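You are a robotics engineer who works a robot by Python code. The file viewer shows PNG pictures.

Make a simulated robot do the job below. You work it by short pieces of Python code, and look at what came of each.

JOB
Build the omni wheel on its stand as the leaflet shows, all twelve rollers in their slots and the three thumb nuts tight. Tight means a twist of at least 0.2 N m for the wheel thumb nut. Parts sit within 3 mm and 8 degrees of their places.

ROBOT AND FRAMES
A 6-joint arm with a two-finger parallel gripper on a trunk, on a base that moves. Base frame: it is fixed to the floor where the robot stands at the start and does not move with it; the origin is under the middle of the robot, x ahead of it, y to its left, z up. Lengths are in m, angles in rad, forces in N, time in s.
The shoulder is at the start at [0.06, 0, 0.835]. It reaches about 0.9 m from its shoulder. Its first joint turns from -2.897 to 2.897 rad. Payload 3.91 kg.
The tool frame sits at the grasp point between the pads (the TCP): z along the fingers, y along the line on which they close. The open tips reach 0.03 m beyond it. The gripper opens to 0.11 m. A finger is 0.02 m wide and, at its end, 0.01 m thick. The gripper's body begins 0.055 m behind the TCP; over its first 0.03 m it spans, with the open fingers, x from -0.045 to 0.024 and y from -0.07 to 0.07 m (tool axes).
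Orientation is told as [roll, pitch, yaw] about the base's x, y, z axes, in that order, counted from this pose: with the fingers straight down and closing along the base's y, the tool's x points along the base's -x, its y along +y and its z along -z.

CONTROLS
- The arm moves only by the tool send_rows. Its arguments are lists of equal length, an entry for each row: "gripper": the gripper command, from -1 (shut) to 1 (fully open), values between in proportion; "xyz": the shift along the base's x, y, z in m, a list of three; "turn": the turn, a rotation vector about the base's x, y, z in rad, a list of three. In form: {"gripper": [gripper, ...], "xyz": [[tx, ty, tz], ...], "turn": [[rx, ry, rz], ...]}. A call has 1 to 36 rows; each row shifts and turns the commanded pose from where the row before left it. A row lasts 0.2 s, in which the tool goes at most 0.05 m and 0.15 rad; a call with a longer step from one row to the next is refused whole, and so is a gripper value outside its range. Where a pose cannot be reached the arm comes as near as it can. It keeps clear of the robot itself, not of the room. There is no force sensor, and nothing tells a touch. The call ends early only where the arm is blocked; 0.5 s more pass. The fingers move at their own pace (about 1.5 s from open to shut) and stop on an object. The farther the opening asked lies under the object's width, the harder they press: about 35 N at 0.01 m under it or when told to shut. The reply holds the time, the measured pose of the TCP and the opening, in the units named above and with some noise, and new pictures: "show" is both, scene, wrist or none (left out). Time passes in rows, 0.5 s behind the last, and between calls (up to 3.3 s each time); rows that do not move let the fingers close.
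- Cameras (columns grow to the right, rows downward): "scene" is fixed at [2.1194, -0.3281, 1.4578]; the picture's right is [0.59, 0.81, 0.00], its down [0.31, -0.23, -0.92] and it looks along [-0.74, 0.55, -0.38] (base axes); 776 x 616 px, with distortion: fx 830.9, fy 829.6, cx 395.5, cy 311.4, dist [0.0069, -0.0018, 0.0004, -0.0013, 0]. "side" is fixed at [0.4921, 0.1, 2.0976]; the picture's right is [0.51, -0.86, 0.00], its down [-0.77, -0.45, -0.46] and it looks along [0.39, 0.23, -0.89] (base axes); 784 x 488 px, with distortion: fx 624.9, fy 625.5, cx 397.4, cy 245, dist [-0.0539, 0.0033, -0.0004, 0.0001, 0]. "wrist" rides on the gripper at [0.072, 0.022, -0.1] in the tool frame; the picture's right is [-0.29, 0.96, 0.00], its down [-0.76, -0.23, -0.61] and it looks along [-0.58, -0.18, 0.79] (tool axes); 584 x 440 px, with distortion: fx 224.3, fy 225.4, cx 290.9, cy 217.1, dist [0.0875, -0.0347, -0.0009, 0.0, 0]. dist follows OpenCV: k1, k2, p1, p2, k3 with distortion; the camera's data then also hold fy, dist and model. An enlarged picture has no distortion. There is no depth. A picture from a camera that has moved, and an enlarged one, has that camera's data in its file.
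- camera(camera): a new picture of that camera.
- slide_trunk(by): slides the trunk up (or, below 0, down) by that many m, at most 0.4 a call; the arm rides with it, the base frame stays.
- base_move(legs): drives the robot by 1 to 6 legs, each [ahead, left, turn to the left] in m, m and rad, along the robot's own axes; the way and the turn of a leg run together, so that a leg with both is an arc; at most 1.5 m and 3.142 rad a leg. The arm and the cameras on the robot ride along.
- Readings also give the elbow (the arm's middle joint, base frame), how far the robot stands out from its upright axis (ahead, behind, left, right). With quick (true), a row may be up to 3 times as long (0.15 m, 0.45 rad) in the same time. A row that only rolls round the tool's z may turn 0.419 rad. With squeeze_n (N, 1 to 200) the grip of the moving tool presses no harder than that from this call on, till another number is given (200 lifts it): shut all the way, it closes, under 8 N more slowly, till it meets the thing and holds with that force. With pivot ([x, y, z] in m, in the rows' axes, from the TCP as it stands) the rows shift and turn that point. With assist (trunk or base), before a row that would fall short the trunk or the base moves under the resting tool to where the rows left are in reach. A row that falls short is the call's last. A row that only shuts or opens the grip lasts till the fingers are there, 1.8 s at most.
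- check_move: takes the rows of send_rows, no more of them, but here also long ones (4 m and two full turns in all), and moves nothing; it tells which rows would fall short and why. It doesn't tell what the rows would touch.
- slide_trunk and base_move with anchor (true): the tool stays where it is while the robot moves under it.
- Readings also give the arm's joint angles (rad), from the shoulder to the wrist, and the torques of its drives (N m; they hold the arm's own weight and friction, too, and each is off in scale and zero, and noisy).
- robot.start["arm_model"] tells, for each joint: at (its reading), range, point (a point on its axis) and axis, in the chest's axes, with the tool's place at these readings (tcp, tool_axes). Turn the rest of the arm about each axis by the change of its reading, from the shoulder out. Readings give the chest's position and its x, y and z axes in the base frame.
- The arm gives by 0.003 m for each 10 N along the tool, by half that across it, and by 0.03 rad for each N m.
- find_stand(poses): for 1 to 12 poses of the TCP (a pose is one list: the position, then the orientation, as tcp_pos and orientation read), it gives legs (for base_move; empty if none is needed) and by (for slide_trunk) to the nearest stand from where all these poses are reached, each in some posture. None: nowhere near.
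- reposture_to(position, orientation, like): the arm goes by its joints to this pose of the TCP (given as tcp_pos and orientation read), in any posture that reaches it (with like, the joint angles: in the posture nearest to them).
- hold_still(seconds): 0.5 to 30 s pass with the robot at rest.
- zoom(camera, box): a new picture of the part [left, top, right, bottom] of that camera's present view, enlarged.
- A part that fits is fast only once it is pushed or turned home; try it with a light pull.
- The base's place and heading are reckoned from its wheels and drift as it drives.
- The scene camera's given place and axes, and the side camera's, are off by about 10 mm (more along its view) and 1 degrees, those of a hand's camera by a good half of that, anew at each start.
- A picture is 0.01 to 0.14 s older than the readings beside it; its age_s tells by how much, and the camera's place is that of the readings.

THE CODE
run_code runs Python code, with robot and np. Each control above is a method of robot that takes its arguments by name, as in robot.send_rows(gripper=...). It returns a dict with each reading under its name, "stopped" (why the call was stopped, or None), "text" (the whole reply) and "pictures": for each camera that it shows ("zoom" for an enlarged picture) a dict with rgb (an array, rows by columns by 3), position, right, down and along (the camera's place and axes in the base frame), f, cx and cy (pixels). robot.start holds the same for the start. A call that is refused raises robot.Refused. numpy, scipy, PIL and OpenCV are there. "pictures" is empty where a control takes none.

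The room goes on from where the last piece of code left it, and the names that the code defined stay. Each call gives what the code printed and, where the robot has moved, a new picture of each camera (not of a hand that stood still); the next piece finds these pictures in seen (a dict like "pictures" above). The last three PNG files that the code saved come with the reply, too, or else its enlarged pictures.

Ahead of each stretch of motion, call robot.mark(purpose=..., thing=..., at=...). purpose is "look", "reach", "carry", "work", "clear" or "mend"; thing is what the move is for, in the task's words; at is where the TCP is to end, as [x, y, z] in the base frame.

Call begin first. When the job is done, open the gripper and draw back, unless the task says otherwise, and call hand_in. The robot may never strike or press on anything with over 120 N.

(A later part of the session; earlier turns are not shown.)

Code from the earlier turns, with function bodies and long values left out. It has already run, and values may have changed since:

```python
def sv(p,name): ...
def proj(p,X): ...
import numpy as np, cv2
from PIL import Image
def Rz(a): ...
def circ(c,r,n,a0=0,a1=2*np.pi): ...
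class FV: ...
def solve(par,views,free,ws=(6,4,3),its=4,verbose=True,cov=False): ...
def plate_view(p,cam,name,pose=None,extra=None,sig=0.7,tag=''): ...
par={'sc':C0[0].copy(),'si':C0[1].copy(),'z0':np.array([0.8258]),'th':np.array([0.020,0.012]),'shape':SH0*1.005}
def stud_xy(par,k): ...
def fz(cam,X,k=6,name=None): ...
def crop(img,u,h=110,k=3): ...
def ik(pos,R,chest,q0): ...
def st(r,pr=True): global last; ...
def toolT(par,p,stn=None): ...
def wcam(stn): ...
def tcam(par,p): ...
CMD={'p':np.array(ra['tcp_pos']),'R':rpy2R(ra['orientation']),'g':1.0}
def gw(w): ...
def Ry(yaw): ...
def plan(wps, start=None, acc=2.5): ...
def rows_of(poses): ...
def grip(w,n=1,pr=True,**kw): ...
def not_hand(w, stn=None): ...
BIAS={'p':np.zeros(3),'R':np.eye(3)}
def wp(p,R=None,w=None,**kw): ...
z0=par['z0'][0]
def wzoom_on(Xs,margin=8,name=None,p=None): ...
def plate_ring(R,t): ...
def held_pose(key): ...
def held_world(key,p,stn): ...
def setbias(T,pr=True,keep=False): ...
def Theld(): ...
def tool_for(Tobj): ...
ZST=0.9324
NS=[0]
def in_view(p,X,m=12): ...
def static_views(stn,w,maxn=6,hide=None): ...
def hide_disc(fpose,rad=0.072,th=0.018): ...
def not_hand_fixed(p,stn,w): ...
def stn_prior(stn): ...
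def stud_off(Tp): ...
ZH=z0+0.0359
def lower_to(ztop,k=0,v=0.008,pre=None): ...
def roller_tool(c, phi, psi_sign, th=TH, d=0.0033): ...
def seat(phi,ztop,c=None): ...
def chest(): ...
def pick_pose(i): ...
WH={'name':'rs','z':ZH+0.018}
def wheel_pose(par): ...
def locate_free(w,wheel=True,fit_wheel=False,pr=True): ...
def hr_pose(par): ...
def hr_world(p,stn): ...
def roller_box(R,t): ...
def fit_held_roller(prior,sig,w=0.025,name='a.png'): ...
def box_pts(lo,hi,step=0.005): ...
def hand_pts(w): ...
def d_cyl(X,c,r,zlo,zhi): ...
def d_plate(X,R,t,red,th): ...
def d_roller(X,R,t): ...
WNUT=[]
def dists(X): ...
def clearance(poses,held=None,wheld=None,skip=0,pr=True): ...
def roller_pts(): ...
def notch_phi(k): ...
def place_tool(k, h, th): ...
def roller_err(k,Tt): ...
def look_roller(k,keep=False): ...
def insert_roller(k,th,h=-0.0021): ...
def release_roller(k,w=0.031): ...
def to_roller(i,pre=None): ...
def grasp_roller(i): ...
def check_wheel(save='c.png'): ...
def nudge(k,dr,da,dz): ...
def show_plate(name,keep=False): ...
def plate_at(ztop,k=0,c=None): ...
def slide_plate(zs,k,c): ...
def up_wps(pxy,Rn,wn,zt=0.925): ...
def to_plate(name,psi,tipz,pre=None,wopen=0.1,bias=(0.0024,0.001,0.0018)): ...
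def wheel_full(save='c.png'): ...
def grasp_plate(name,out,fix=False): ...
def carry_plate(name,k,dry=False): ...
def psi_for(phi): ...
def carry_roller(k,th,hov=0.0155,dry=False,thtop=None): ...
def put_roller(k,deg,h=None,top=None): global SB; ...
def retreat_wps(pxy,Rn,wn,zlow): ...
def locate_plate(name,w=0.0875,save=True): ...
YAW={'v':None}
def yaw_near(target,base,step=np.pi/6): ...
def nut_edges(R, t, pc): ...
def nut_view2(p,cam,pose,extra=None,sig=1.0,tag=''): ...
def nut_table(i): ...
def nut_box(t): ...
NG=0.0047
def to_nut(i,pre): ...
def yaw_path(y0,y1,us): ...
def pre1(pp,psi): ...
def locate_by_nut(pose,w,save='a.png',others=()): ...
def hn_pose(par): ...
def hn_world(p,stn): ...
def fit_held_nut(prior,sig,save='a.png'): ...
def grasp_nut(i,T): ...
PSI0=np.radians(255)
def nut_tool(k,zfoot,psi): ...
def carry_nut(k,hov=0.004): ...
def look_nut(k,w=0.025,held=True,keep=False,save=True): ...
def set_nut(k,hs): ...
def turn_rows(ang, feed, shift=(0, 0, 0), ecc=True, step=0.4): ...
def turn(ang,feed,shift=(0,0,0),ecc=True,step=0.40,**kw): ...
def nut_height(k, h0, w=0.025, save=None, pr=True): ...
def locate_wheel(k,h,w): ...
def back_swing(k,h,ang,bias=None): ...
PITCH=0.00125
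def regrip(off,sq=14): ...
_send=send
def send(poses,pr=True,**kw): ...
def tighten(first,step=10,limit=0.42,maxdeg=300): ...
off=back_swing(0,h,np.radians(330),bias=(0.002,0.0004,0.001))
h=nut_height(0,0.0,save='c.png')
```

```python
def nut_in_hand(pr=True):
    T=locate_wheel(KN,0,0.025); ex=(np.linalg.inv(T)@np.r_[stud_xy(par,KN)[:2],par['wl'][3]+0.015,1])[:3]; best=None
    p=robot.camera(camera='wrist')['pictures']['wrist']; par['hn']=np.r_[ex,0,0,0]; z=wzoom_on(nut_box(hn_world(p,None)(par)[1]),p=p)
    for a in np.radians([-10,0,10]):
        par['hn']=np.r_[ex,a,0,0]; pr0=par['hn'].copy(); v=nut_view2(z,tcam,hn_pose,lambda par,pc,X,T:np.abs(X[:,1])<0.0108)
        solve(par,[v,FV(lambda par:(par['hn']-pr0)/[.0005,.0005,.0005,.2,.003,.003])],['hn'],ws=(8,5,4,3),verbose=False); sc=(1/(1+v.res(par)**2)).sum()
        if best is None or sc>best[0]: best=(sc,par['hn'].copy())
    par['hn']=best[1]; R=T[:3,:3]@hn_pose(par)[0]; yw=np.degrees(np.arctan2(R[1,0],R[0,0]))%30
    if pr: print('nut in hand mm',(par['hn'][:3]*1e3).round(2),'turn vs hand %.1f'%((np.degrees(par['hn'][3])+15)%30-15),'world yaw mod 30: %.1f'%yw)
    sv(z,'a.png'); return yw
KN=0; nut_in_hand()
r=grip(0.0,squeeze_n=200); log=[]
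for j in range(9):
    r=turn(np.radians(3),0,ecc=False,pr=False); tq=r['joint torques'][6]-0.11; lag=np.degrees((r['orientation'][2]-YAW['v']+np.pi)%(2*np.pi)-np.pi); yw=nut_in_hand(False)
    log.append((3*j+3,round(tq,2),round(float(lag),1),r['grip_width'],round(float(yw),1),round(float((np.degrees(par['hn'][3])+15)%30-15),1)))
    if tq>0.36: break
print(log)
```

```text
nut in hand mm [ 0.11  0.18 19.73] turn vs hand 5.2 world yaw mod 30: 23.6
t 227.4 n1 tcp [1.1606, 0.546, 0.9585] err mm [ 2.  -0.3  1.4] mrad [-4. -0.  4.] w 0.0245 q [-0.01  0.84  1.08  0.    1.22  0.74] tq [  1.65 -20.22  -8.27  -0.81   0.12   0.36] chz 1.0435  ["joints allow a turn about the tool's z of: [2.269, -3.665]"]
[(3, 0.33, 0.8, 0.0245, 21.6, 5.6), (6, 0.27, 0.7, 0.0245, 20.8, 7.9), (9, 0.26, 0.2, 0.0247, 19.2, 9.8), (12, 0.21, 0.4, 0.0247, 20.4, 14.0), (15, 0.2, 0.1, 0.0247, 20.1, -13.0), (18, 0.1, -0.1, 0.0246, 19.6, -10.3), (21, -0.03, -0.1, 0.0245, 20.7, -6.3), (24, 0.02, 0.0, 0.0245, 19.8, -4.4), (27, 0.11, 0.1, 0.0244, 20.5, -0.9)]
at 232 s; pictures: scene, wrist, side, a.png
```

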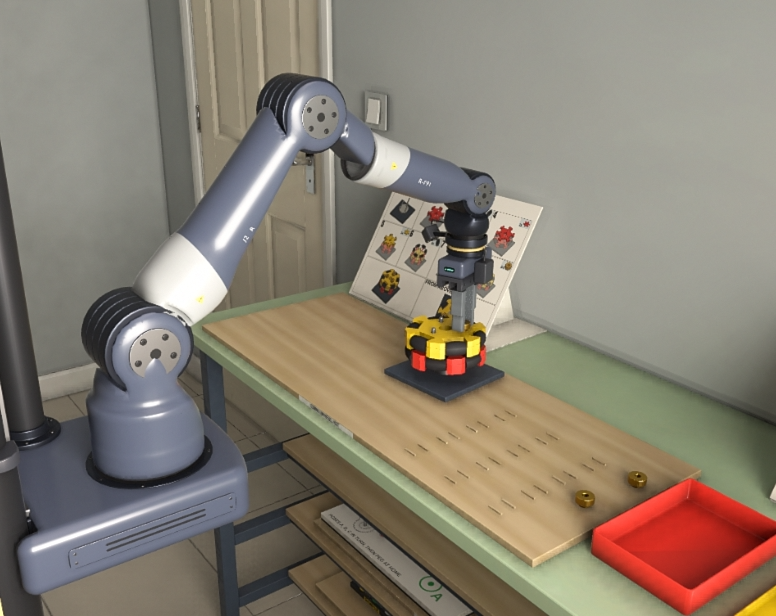

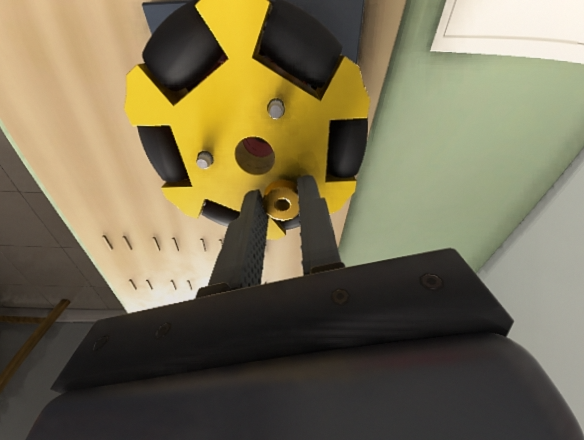

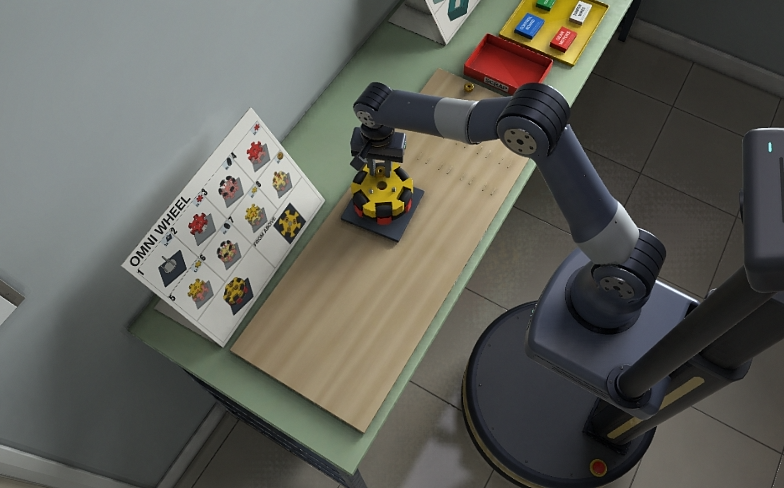

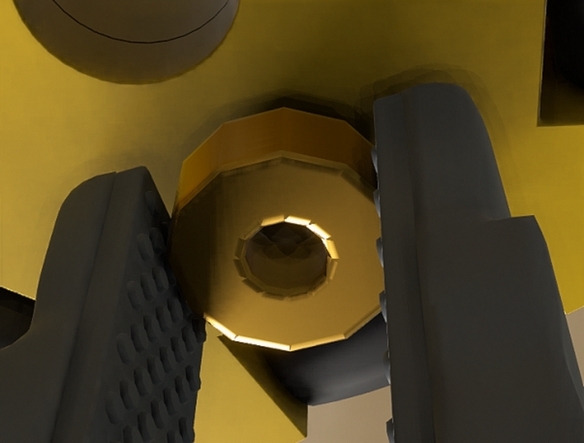

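```python
def leave_nut(k):
    robot.mark(purpose='clear',thing='thumb nut',at=[float(x) for x in np.r_[stud_xy(par,k)[:2],0.99]])
    grip(0.036,pr=False); WNUT.append(np.r_[stud_xy(par,k)[:2],par['wl'][3]+0.015]); T=locate_wheel(k,0,0.036); setbias(T)
def pre2(pp,psi):
    p0=CMD['p']+BIAS['p']; zc_=0.985; d=pp[:2]-p0[:2]; y0=YAW['v']; Rs=yaw_path(y0,psi,[0.0,0.45,0.97])
    w=[dict(p=np.r_[p0[:2],zc_]-BIAS['p'],v=0.03,b=0.008),dict(p=np.r_[p0[:2]+0.45*d,zc_]-BIAS['p'],R=Rs[1],g=gw(0.04),b=0.04)]
    BIAS.update(p=np.array([0.0022,0.0002,0.0005]),R=Rz(-0.004))
    return plan(w+[wp(np.r_[pp[:2],0.915],Rs[2],0.04,b=0.025),wp(pp+[0,0,0.014],Ry(psi),0.04,b=0.002,v=0.03),wp(pp,Ry(psi),0.04,v=0.008)])
def to_nut(i,pre,want):
    psi=yaw_near(np.radians(want),par['n%d'%i][2]); pp=np.r_[par['n%d'%i][:2],z0+NG+0.03]; Rp=Ry(psi)
    ps=pre(pp,psi)
    o=clearance(ps,skip=1); cm=robot.check_move(**rows_of(ps[:36]))['text']
    if 'every row is in reach' not in cm or min([v[0] for k,v in o.items() if not(k in('f-wrol','f-stack','f-studs','f-wnut') and v[1]<2)]+[1])<0.002: print('NOT RUN',cm); return False
    robot.mark(purpose='reach',thing='thumb nut',at=[float(x) for x in pp]); send(ps); YAW['v']=psi; return pp,Rp
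leave_nut(0)
out=to_nut(2,pre2,145)
if out:
    T=locate_by_nut(nut_table(2),0.04); setbias(T); off=T[:3,3]-out[0]; print('off mm',(off*1e3).round(2),'in tool',(off@T[:3,:3]*1e3).round(2))
wheel_full(); YAW_=YAW['v']; YAW['v']=np.radians(20.3); nut_height(0,0,w=None); NY0=par['nw'][3]; YAW['v']=YAW_; print(np.degrees(NY0))
```

```text
tool [1.1608 0.547  0.958 ] rpy deg [-0.25 -0.11 20.68] bias mm [2.22 0.72 0.86] mrad [-3.4 -3.3 -5.6]
clear mm: {'f-studs': (16.8, 1), 'f-stack': (19.4, 1), 'f-wnut': (5.8, 1), 'f-nuts': (7.1, 19), 'f-board': (4.7, 20)} of 21
t 237.7 n21 tcp [1.5571, 0.5252, 0.8678] err mm [2.4 0.4 1.5] mrad [-0. -2. -0.] w 0.0404 q [ 0.63  1.28  0.52 -0.    1.34 -1.65] tq [ -0.32 -23.57  -8.15  -0.09   0.08   0.13] chz 1.0443  ["joints allow a turn about the tool's z of: [4.538, -1.222]"]
nut:84/0.53
stn [-0.7  -0.2  -1.16  0.1  -0.17 -0.21] sd [0.12 0.06 0.18 1.93 1.93 1.98]
tool [1.5572 0.5251 0.8663] rpy deg [ -0.11   0.3  148.56] bias mm [ 2.46  0.31 -0.02] mrad [-1.2 -5.5 -2.6]
off mm [ 0.26  0.11 -0.52] in tool [ 0.16 -0.23  0.53]
wsc:206/0.50 wsi:182/0.40
top plate [1.1368 0.5283 0.6325 0.9239] tilt deg [-0.06 -0.01] height over hub mm 55.89
nut 0 foot above cover -0.04 mm xy off [-0.04  0.07] yaw vs hand deg 0.1 inliers [np.int64(65), np.int64(83)]
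20.37033722117245
at 238 s; pictures: scene, wrist, side, a.png, c.png
```

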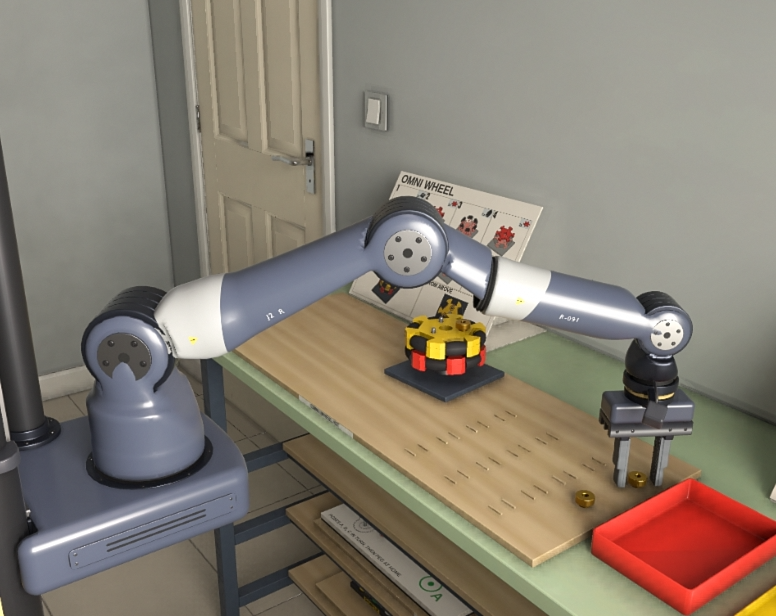

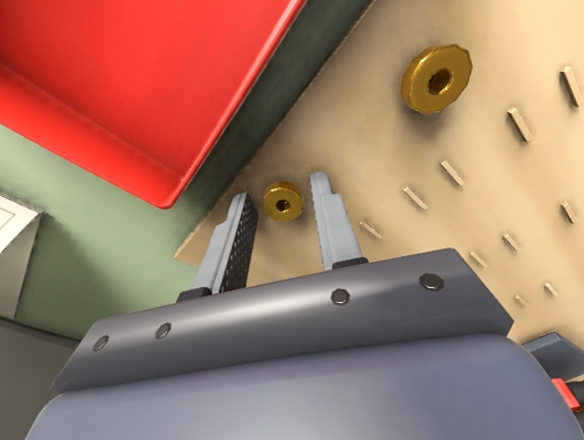

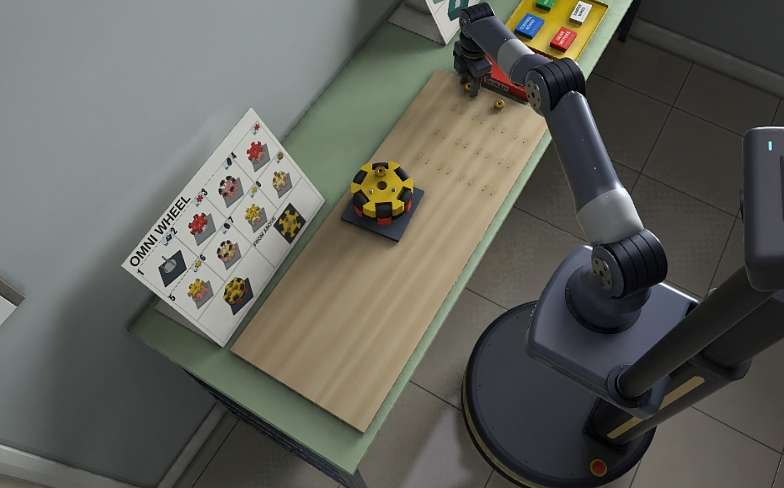

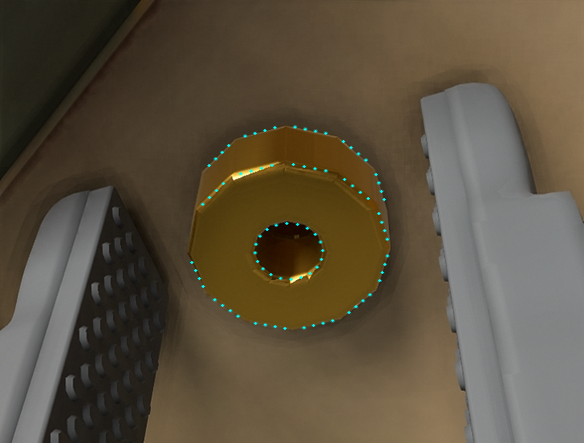

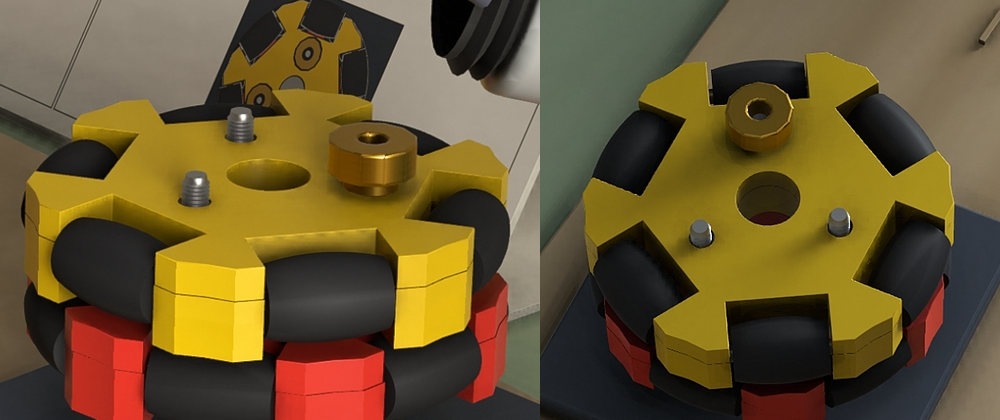

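```python
def psi_start(k):
    s=stud_xy(par,k); q,e=ik(np.r_[s[:2],0.965],Ry(np.pi/2),chest(),[0,0.8,0,1.1,0,1.2,0]); return np.pi/2+q[6]+2.878
def carry_nut(k,hov=0.004):
    Tg=nut_tool(k,ZST+hov,PSI0); p0=CMD['p']+BIAS['p']; d=Tg[:2,3]-p0[:2]; L=np.linalg.norm(d); zc_=Tg[2,3]+0.018; u=min(0.5,1-0.15/L); y0=YAW['v']; Rs=yaw_path(y0,PSI0,[0.06,u,0.98])
    first=dict(p=CMD['p']+[0,0,0.6*(zc_-p0[2])],R=Rs[0],v=0.035,b=0.035); BIAS.update(p=np.array([0.0021,0.0003,0.0008]),R=np.eye(3))
    ps=plan([first,wp(np.r_[p0[:2]+u*d,zc_],Rs[1],b=0.04),wp(np.r_[Tg[:2,3],zc_],Rs[2],b=0.010),wp(Tg[:3,3]+[0,0,0.004],Tg[:3,:3],v=0.02,b=0.001),wp(Tg[:3,3],Tg[:3,:3],v=0.003)])
    X=np.vstack([circ(par['hn'][:3]+[0,0,z],r,16)[0] for z,r in((0.015,0.008),(0.015,0.004),(0.01,0.013),(0,0.013))])
    o=clearance(ps,X,0.025,skip=2); cm=robot.check_move(**rows_of(ps))['text']
    if 'every row is in reach' not in cm or min([v[0] for v in o.values()]+[1])<0.002: print('NOT RUN',cm); return False
    robot.mark(purpose='carry',thing='thumb nut',at=[float(x) for x in nut_tool(k,ZST-0.003,PSI0)[:3,3]]); send(ps); YAW['v']=PSI0; return True
KN=1; PSI0=psi_start(KN); print(np.degrees(PSI0))
if grasp_nut(2,T) and carry_nut(KN): e,Tt=look_nut(KN)
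```

```text
261.1068370324193
t 239.4 n1 tcp [1.5567, 0.5265, 0.8659] err mm [ 2.   1.7 -0.4] mrad [-7. -3. -2.] w 0.0247 q [ 0.63  1.29  0.51 -0.    1.35 -1.65] tq [ -0.36 -24.19  -7.45   0.    -0.02   0.08] chz 1.0443  ["joints allow a turn about the tool's z of: [4.538, -1.222]"]
expected [-0.27  0.27 19.17]
held nut mm [-0.01 -0.02 19.36] deg [-0.52  0.01  0.13] n 62 med 0.39
clear mm: {'f-wnut': (14.9, 18), 'h-wnut': (15.5, 14), 'h-studs': (4.0, 18), 'f-studs': (12.0, 18), 'h-stack': (12.4, 18), 'f-stack': (16.7, 18), 'f-wrol': (18.0, 18), 'h-wrol': (19.9, 18)} of 19
t 244.2 n19 tcp [1.1097, 0.5413, 0.9704] err mm [2.8 0.9 0.4] mrad [-2.  2. -8.] w 0.0247 q [-0.1   0.82  1.09  0.    1.23 -2.88] tq [  0.07 -19.92  -7.93  -0.05   0.06   0.1 ] chz 1.0446  ["joints allow a turn about the tool's z of: [5.76, 0.0]"]
held nut mm [ 0.11 -0.01 19.43] deg [-0.4   0.15 -0.9 ] n 62 med 0.31
sc:20/1.53 si:36/0.59 hn:61/0.33
tool [1.1099 0.5402 0.9702] rpy deg [ -0.15  -0.07 -99.38] bias mm [ 3.07 -0.16  0.28] mrad [-0.9  2.8 -8.6]
hn [ 0.13 -0.01 19.39] fixed-wrist mm [0.   0.02 0.03] | foot off stud mm [ 0.85 -0.58] foot above cover 11.93 tilt deg [0.34 0.94]
at 244 s; pictures: scene, wrist, side, a.png, b.png, c.png
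```

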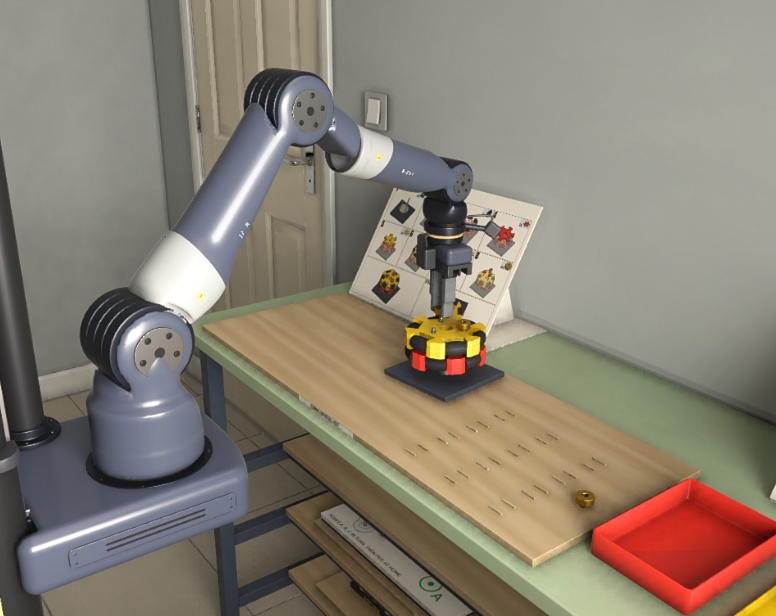

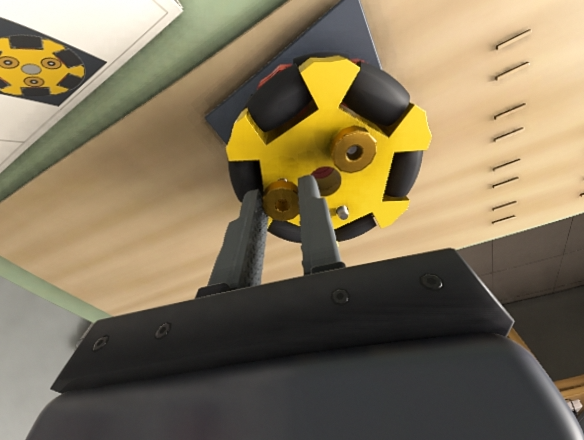

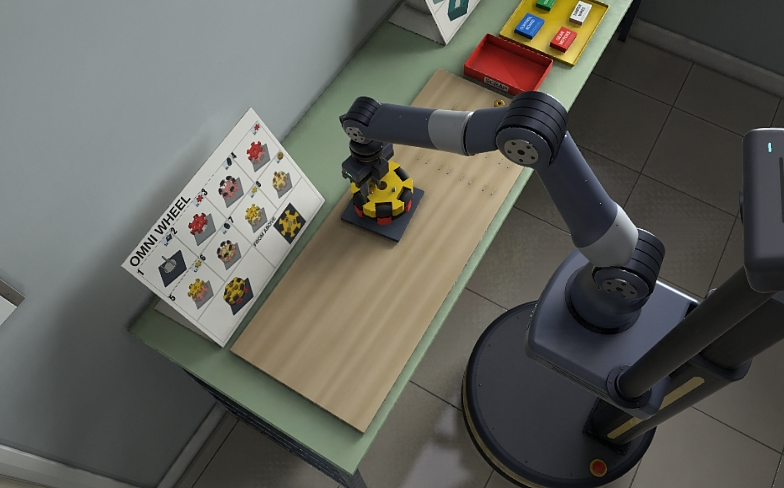

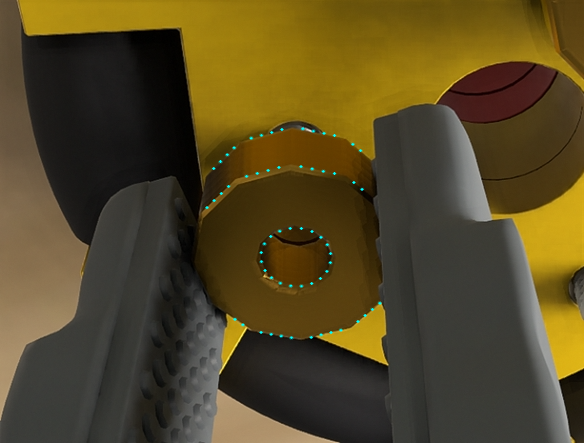

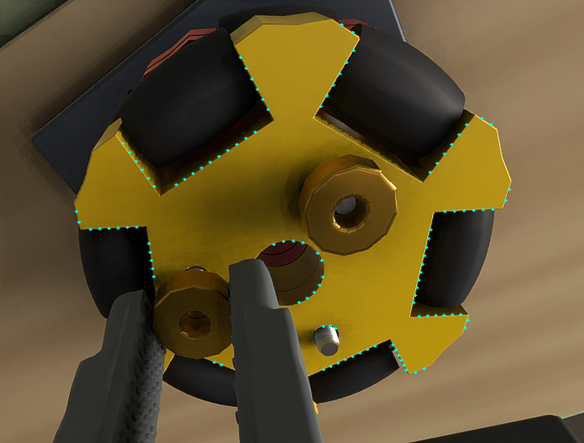

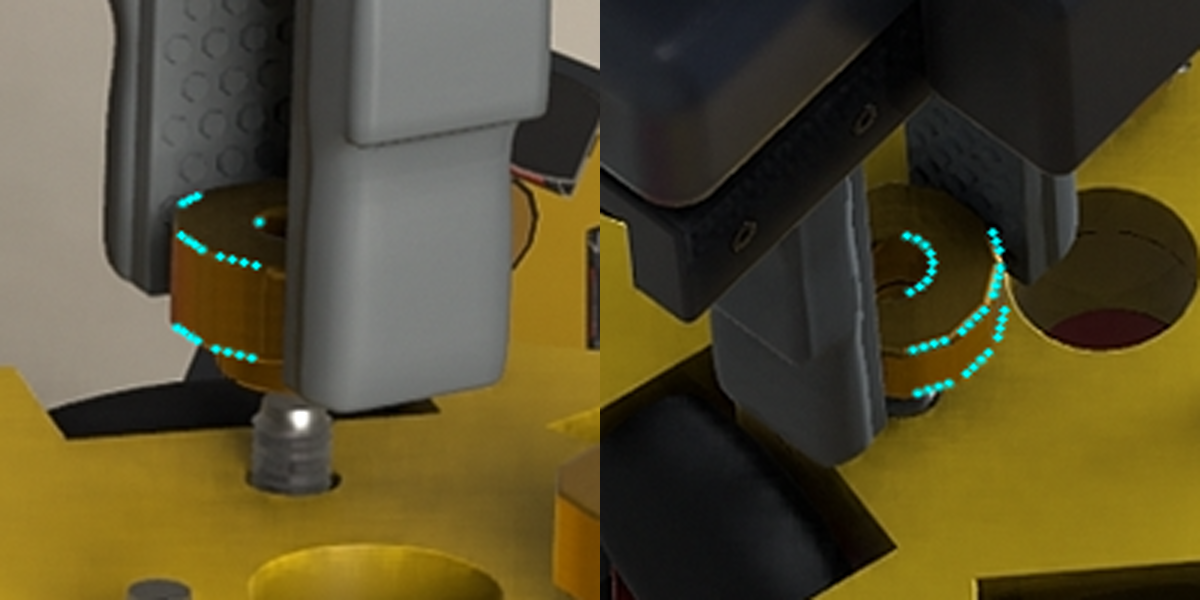

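```python
BIAS['p']=np.array([0.0025,0.0002,0.0009])
set_nut(KN,[0.0105,0.009,0.0075,0.006,0.0048])
e,Tt=look_nut(KN,keep=True)
```

```text
t 245.4 n5 tcp [1.1091, 0.5413, 0.9627] err mm [2.7 1.  0.5] mrad [-1.  2. -8.] w 0.0247 q [-0.1   0.83  1.1   0.    1.22 -2.88] tq [ -1.37 -17.85  -6.82   0.13  -0.19   0.14] chz 1.0446  ["joints allow a turn about the tool's z of: [5.76, 0.0]"]
held nut mm [-0.21 -0.12 20.18] deg [-0.66 -0.   -1.19] n 62 med 0.31
sc:18/0.25 si:36/0.82 hn:58/0.33
tool [1.109  0.5405 0.9636] rpy deg [ -0.1   -0.05 -99.37] bias mm [2.51 0.15 1.41] mrad [-0.5  1.9 -8.3]
hn [ 0.33  0.07 19.33] fixed-wrist mm [0.28 0.5  0.85] | foot off stud mm [ 0.07 -0.06] foot above cover 5.37 tilt deg [0.08 0.73]
at 245 s; pictures: scene, wrist, side, a.png, b.png, c.png
```

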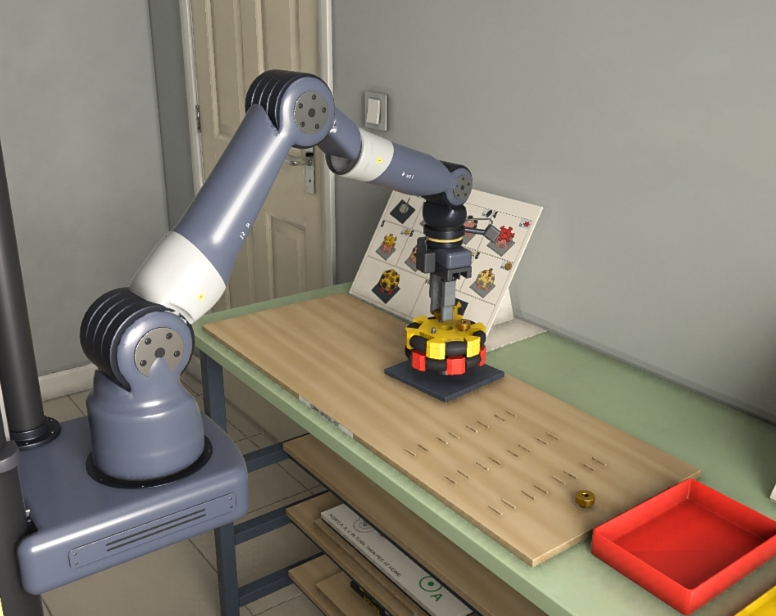

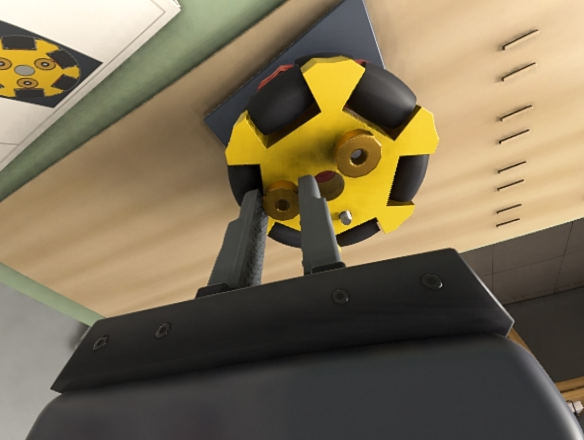

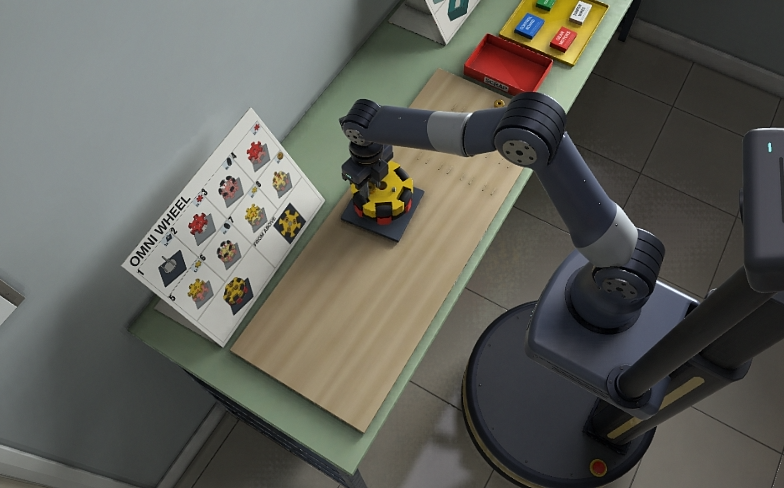

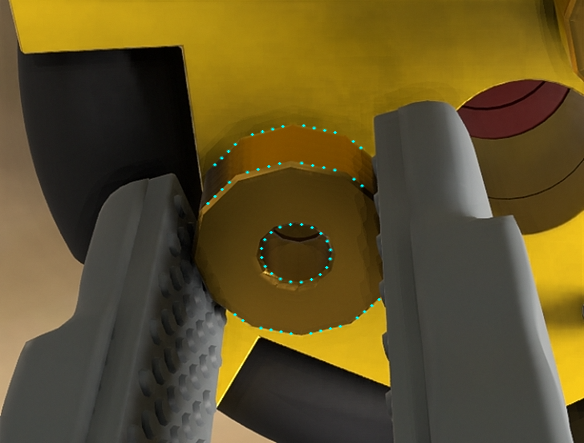

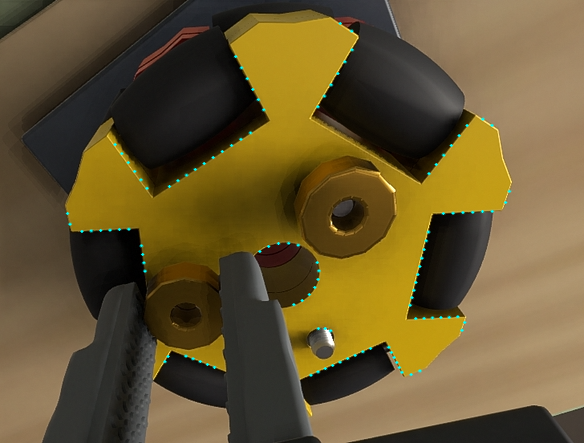

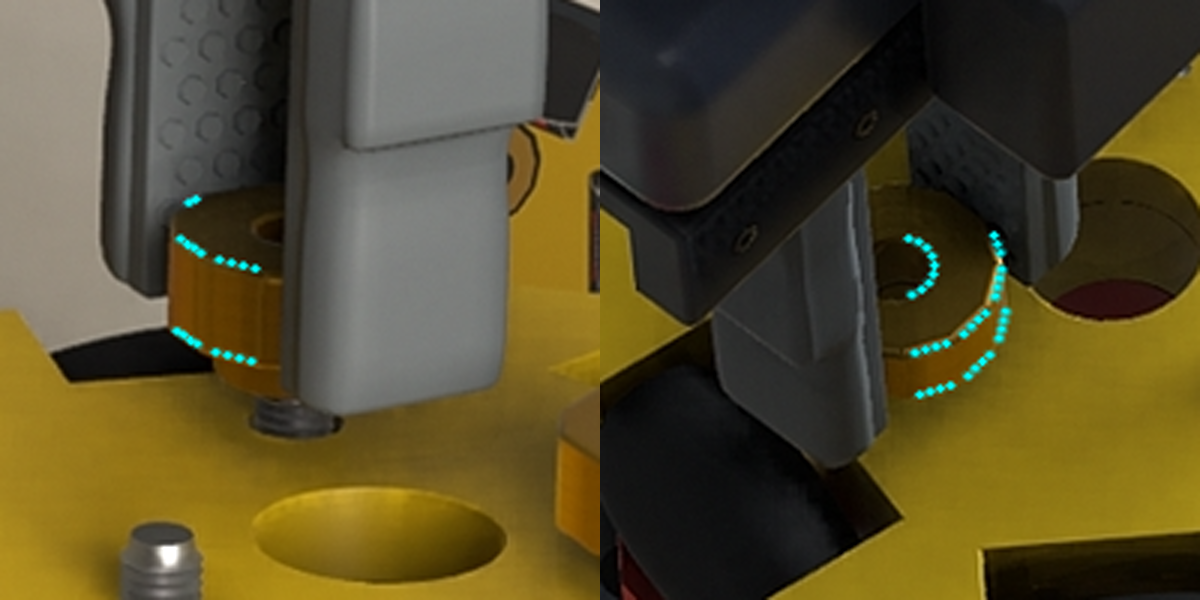

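```python
def run_down(k,bias):
    robot.mark(purpose='work',thing='thumb nut',at=[float(x) for x in np.r_[stud_xy(par,k)[:2],par['wl'][3]+0.0345]])
    par['hn'][0]*=0.5
    turn(np.radians(330),PITCH*330/360+0.0002,step=0.36); h=nut_height(k,0.004,save='c.png')
    if not 0.003<h<0.0047: print('unexpected height'); return h,False
    while h>0.0013:
        off=back_swing(k,h,np.radians(330),bias=bias); regrip(off); h0=h
        turn(np.radians(330),PITCH*330/360,ecc=False); h=nut_height(k,h-PITCH*330/360,save='c.png')
        if last['joint torques'][6]>0.24 or h0-h<0.0008: print('unexpected'); return h,False
    return h,True
h,ok=run_down(KN,(0.002,0.0004,0.001)); print(h,ok)
```

```text
t 249.3 n17 tcp [1.1089, 0.5412, 0.9611] err mm [2.4 0.9 0.2] mrad [-3.  6. -8.] w 0.0245 q [-0.1   0.83  1.09  0.01  1.22  2.88] tq [  0.   -18.49  -7.27  -0.22  -0.24   0.13] chz 1.0446  ["joints allow a turn about the tool's z of: [0.0, -5.76]"]
nut 1 foot above cover 3.80 mm xy off [0. 0.] yaw vs hand deg 0.0 inliers [np.int64(33), np.int64(0)]
hand off the stud axis mm [0.45 0.1  0.42] q7 -2.885
w 0.0247 tq7 0.07
t 257.6 n15 tcp [1.1093, 0.5411, 0.9607] err mm [2.3 0.8 0.6] mrad [-0.  9. -6.] w 0.0247 q [-0.1   0.83  1.1   0.01  1.21  2.88] tq [  1.91 -19.32  -8.43  -0.75  -0.33   0.14] chz 1.0446  ["joints allow a turn about the tool's z of: [0.0, -5.76]"]
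nut 1 foot above cover 2.69 mm xy off [0.02 0.03] yaw vs hand deg 0.4 inliers [np.int64(40), np.int64(0)]
hand off the stud axis mm [ 0.49  0.68 -0.57] q7 -2.887
w 0.0247 tq7 0.14
t 266.0 n15 tcp [1.1097, 0.5419, 0.9587] err mm [ 2.7  1.6 -0.3] mrad [ 2.  7. -8.] w 0.0247 q [-0.1   0.83  1.1   0.01  1.21  2.88] tq [  0.86 -18.41  -6.83  -0.62   0.2    0.14] chz 1.0446  ["joints allow a turn about the tool's z of: [0.0, -5.76]"]
nut 1 foot above cover 1.51 mm xy off [0.02 0.02] yaw vs hand deg -0.1 inliers [np.int64(38), np.int64(0)]
hand off the stud axis mm [ 0.43  0.69 -0.28] q7 -2.883
w 0.0247 tq7 0.07
t 274.4 n15 tcp [1.1096, 0.5414, 0.9585] err mm [2.6 1.1 0.7] mrad [-2.  7. -5.] w 0.0247 q [-0.1   0.83  1.1   0.01  1.2   2.88] tq [  1.18 -20.38  -7.49  -0.58  -0.11   0.15] chz 1.0446  ["joints allow a turn about the tool's z of: [0.0, -5.76]"]
nut 1 foot above cover 0.28 mm xy off [0.03 0.04] yaw vs hand deg 0.5 inliers [np.int64(36), np.int64(0)]
0.0002750060381547792 True
at 274 s; pictures: scene, wrist, side, c.png
```

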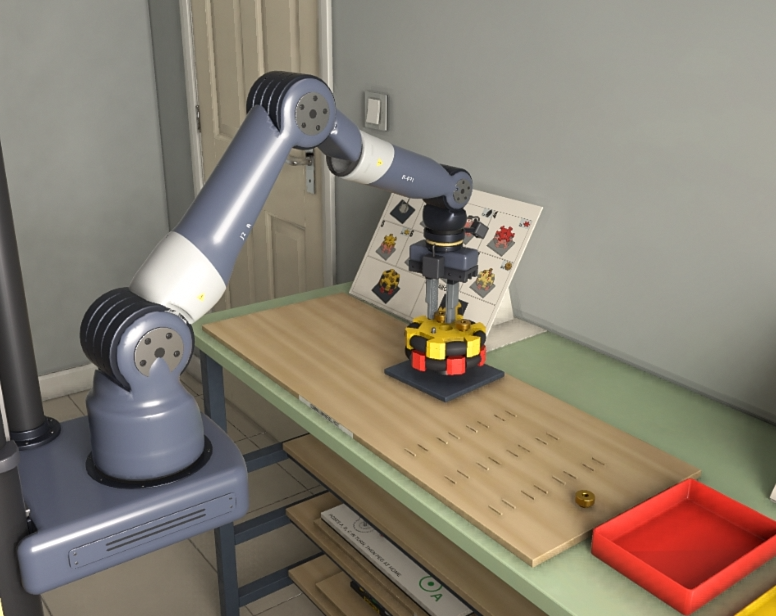

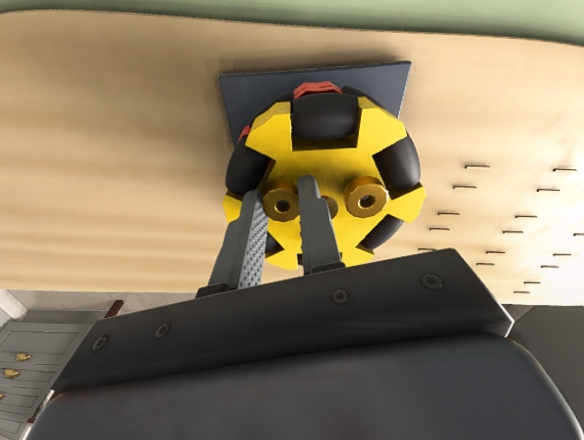

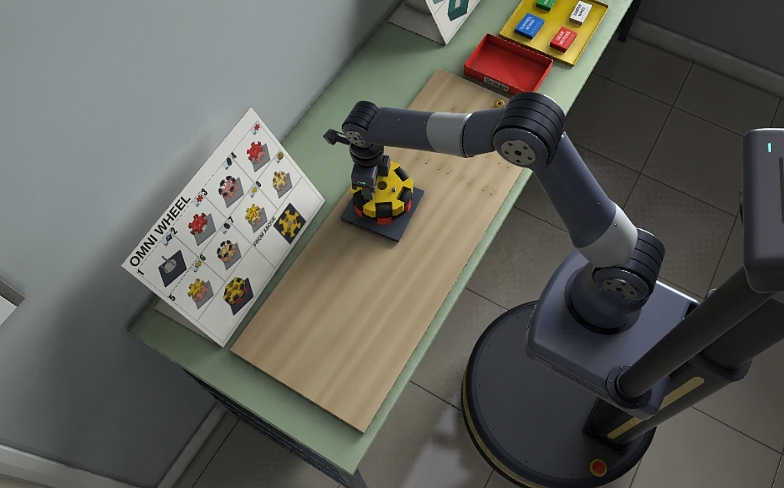

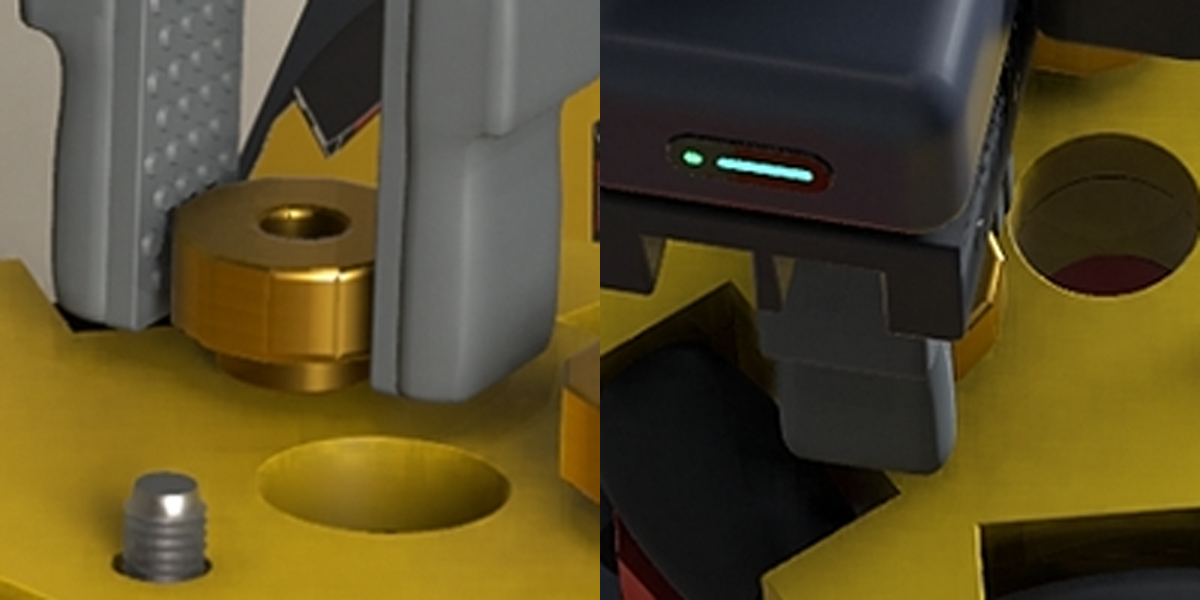

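```python
def final_tighten(k,h,bias,first):
    off=back_swing(k,h,np.radians(330),bias=bias); regrip(off,200); log=[]; tot=0; s=first
    while tot<260:
        r=turn(np.radians(s),PITCH*s/360,ecc=False,step=0.3,pr=False); tot+=s
        tq=r['joint torques'][6]-0.11; lag=np.degrees((r['orientation'][2]-YAW['v']+np.pi)%(2*np.pi)-np.pi); yw=nut_in_hand(False); slip=(np.degrees(par['hn'][3])+15)%30-15
        log.append((tot,round(tq,2),round(float(lag),1),r['grip_width'],round(float(yw),1),round(float(slip),1)))
        if tq>0.40 or slip>7 or (slip<-4 and len(log)>2): break
        s=12 if tq<0.15 else 6
    for l in log: print('turn %d torque %.2f lag %.1f w %.4f nut yaw %.1f slip %.1f'%l)
final_tighten(KN,h,(0.0024,0.0008,0.0008),105)
```

```text
hand off the stud axis mm [ 0.1  -0.26 -1.46] q7 -2.883
w 0.0241 tq7 0.08
turn 105 torque 0.00 lag -0.5 w 0.0241 nut yaw 5.5 slip -0.3
turn 117 torque 0.12 lag -0.2 w 0.0241 nut yaw 23.5 slip -0.6
turn 129 torque 0.16 lag -0.3 w 0.0241 nut yaw 12.4 slip 0.5
turn 135 torque 0.21 lag 0.1 w 0.0244 nut yaw 7.8 slip 1.6
turn 141 torque 0.30 lag 0.2 w 0.0244 nut yaw 2.8 slip 2.4
turn 147 torque 0.34 lag 0.4 w 0.0245 nut yaw 28.6 slip 3.9
turn 153 torque 0.30 lag 0.4 w 0.0249 nut yaw 25.3 slip 6.7
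turn 159 torque 0.28 lag 0.3 w 0.0247 nut yaw 25.6 slip 13.1
at 285 s; pictures: scene, wrist, side, a.png
```

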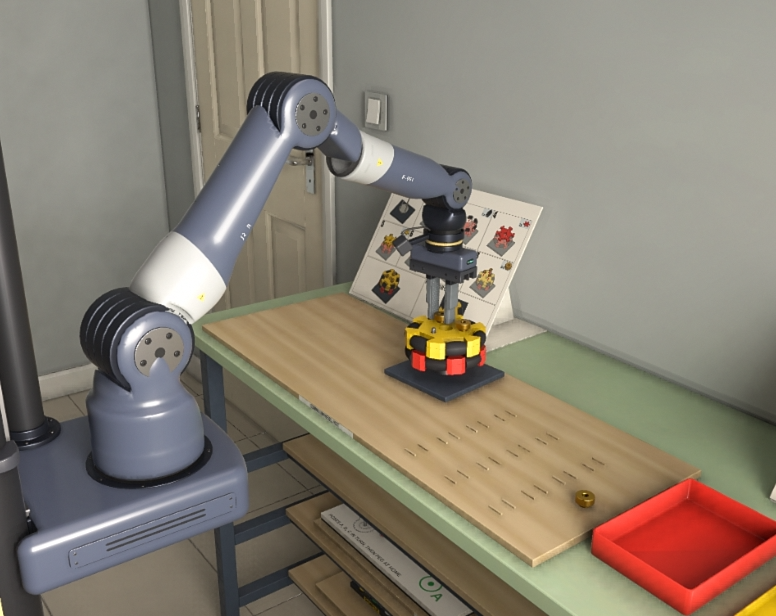

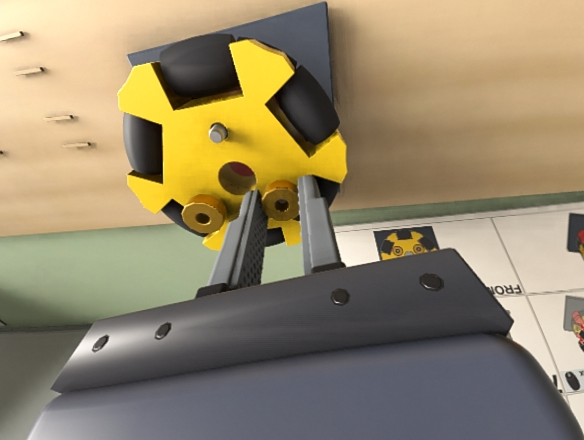

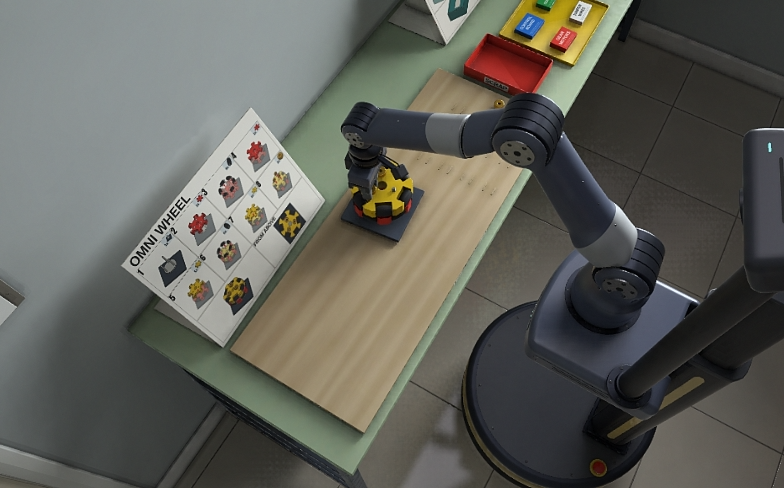

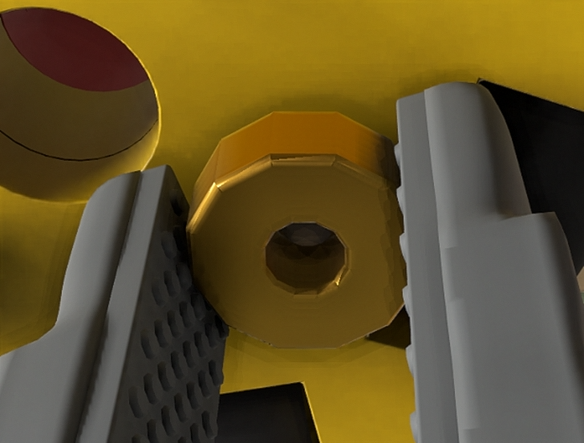

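```python
leave_nut(1)
out=to_nut(3,pre2,175)
if out:
    T=locate_by_nut(nut_table(3),0.04); setbias(T); off=T[:3,3]-out[0]; print('off mm',(off*1e3).round(2),'in tool',(off@T[:3,:3]*1e3).round(2))
    wheel_full(None); KN=2; PSI0=psi_start(KN); print(np.degrees(PSI0))
    ot=off@T[:3,:3]
    if abs(ot[0])>0.001 or abs(ot[1])>0.0015 or abs(ot[2])>0.002:
        send([(CMD['p']-off*0.8,CMD['R'],gw(0.034))],pr=False); T=locate_by_nut(nut_table(3),0.034); setbias(T)
    if grasp_nut(3,T) and carry_nut(KN): e,Tt=look_nut(KN)
```

```text
tool [1.1083 0.5411 0.9574] rpy deg [ -0.24   0.4  101.91] bias mm [1.71 1.23 0.07] mrad [-6.  -5.6 -3.3]
clear mm: {'f-studs': (15.5, 1), 'f-wnut': (5.4, 1), 'f-nuts': (7.1, 13), 'f-board': (4.7, 14)} of 15
t 289.3 n15 tcp [1.5455, 0.4316, 0.8652] err mm [ 0.8  1.2 -1.1] mrad [ 2. -5. -4.] w 0.0399 q [ 0.71  1.04  1.02 -0.    1.08 -2.13] tq [ -0.66 -21.67  -6.6   -0.07  -0.08   0.16] chz 1.0437  ["joints allow a turn about the tool's z of: [5.061, -0.873]"]
nut:83/0.62
stn [ 0.93  0.59 -0.82 -0.41  0.   -0.28] sd [0.11 0.06 0.18 1.91 1.9  1.98]
tool [1.5452 0.432  0.8657] rpy deg [ -0.02   0.38 171.56] bias mm [ 0.49  1.54 -0.66] mrad [-0.7 -6.6 -6. ]
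off mm [-1.71  1.34 -1.16] in tool [-1.9  -1.08  1.15]
wsc:193/0.57 wsi:183/0.38
top plate [1.1368 0.5284 0.6317 0.9239] tilt deg [-0.05 -0.11] height over hub mm 55.83
258.1535885476968
nut:84/0.48
stn [ 0.22  0.23 -1.23 -0.22 -0.2  -0.37] sd [0.11 0.06 0.18 1.91 1.89 1.98]
tool [1.548  0.4309 0.8674] rpy deg [ -0.     0.28 171.73] bias mm [1.93 1.55 0.11] mrad [-0.7 -4.9 -2.9]
t 291.2 n1 tcp [1.5482, 0.4301, 0.867] err mm [ 2.1  0.7 -0.3] mrad [ 3.  6. -4.] w 0.0247 q [ 0.71  1.04  1.02  0.    1.09 -2.14] tq [ -0.08 -21.08  -7.19  -0.01   0.09   0.05] chz 1.0437  ["joints allow a turn about the tool's z of: [5.061, -0.873]"]
expected [-1.14  0.44 20.23]
held nut mm [-1.02  0.03 20.12] deg [-0.93  0.06  0.02] n 62 med 0.41
clear mm: {'h-studs': (4.0, 15), 'f-studs': (12.5, 15), 'f-wnut': (15.8, 15), 'h-stack': (12.4, 15), 'f-stack': (17.5, 15)} of 16
t 295.5 n16 tcp [1.1402, 0.4983, 0.971] err mm [ 2.1 -1.4  0.3] mrad [ 2. -1. -4.] w 0.0247 q [-0.05  0.7   1.28 -0.    1.15 -2.88] tq [ -0.35 -17.75  -7.11  -0.12  -0.11   0.12] chz 1.0443  ["joints allow a turn about the tool's z of: [5.76, 0.0]"]
held nut mm [-1.25  0.05 20.22] deg [-1.36  0.55  1.14] n 61 med 0.99
sc:19/0.85 si:34/1.38 hn:57/0.31
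tool [1.1401 0.4978 0.9715] rpy deg [   0.15    0.13 -102.13] bias mm [ 2.03 -1.86  0.75] mrad [ 1.7 -3.1 -5. ]
hn [-0.66  0.12 19.77] fixed-wrist mm [0.19 0.56 0.45] | foot off stud mm [ 0.2  -1.92] foot above cover 12.85 tilt deg [-0.17  0.49]
at 295 s; pictures: scene, wrist, side, a.png, b.png, c.png
```

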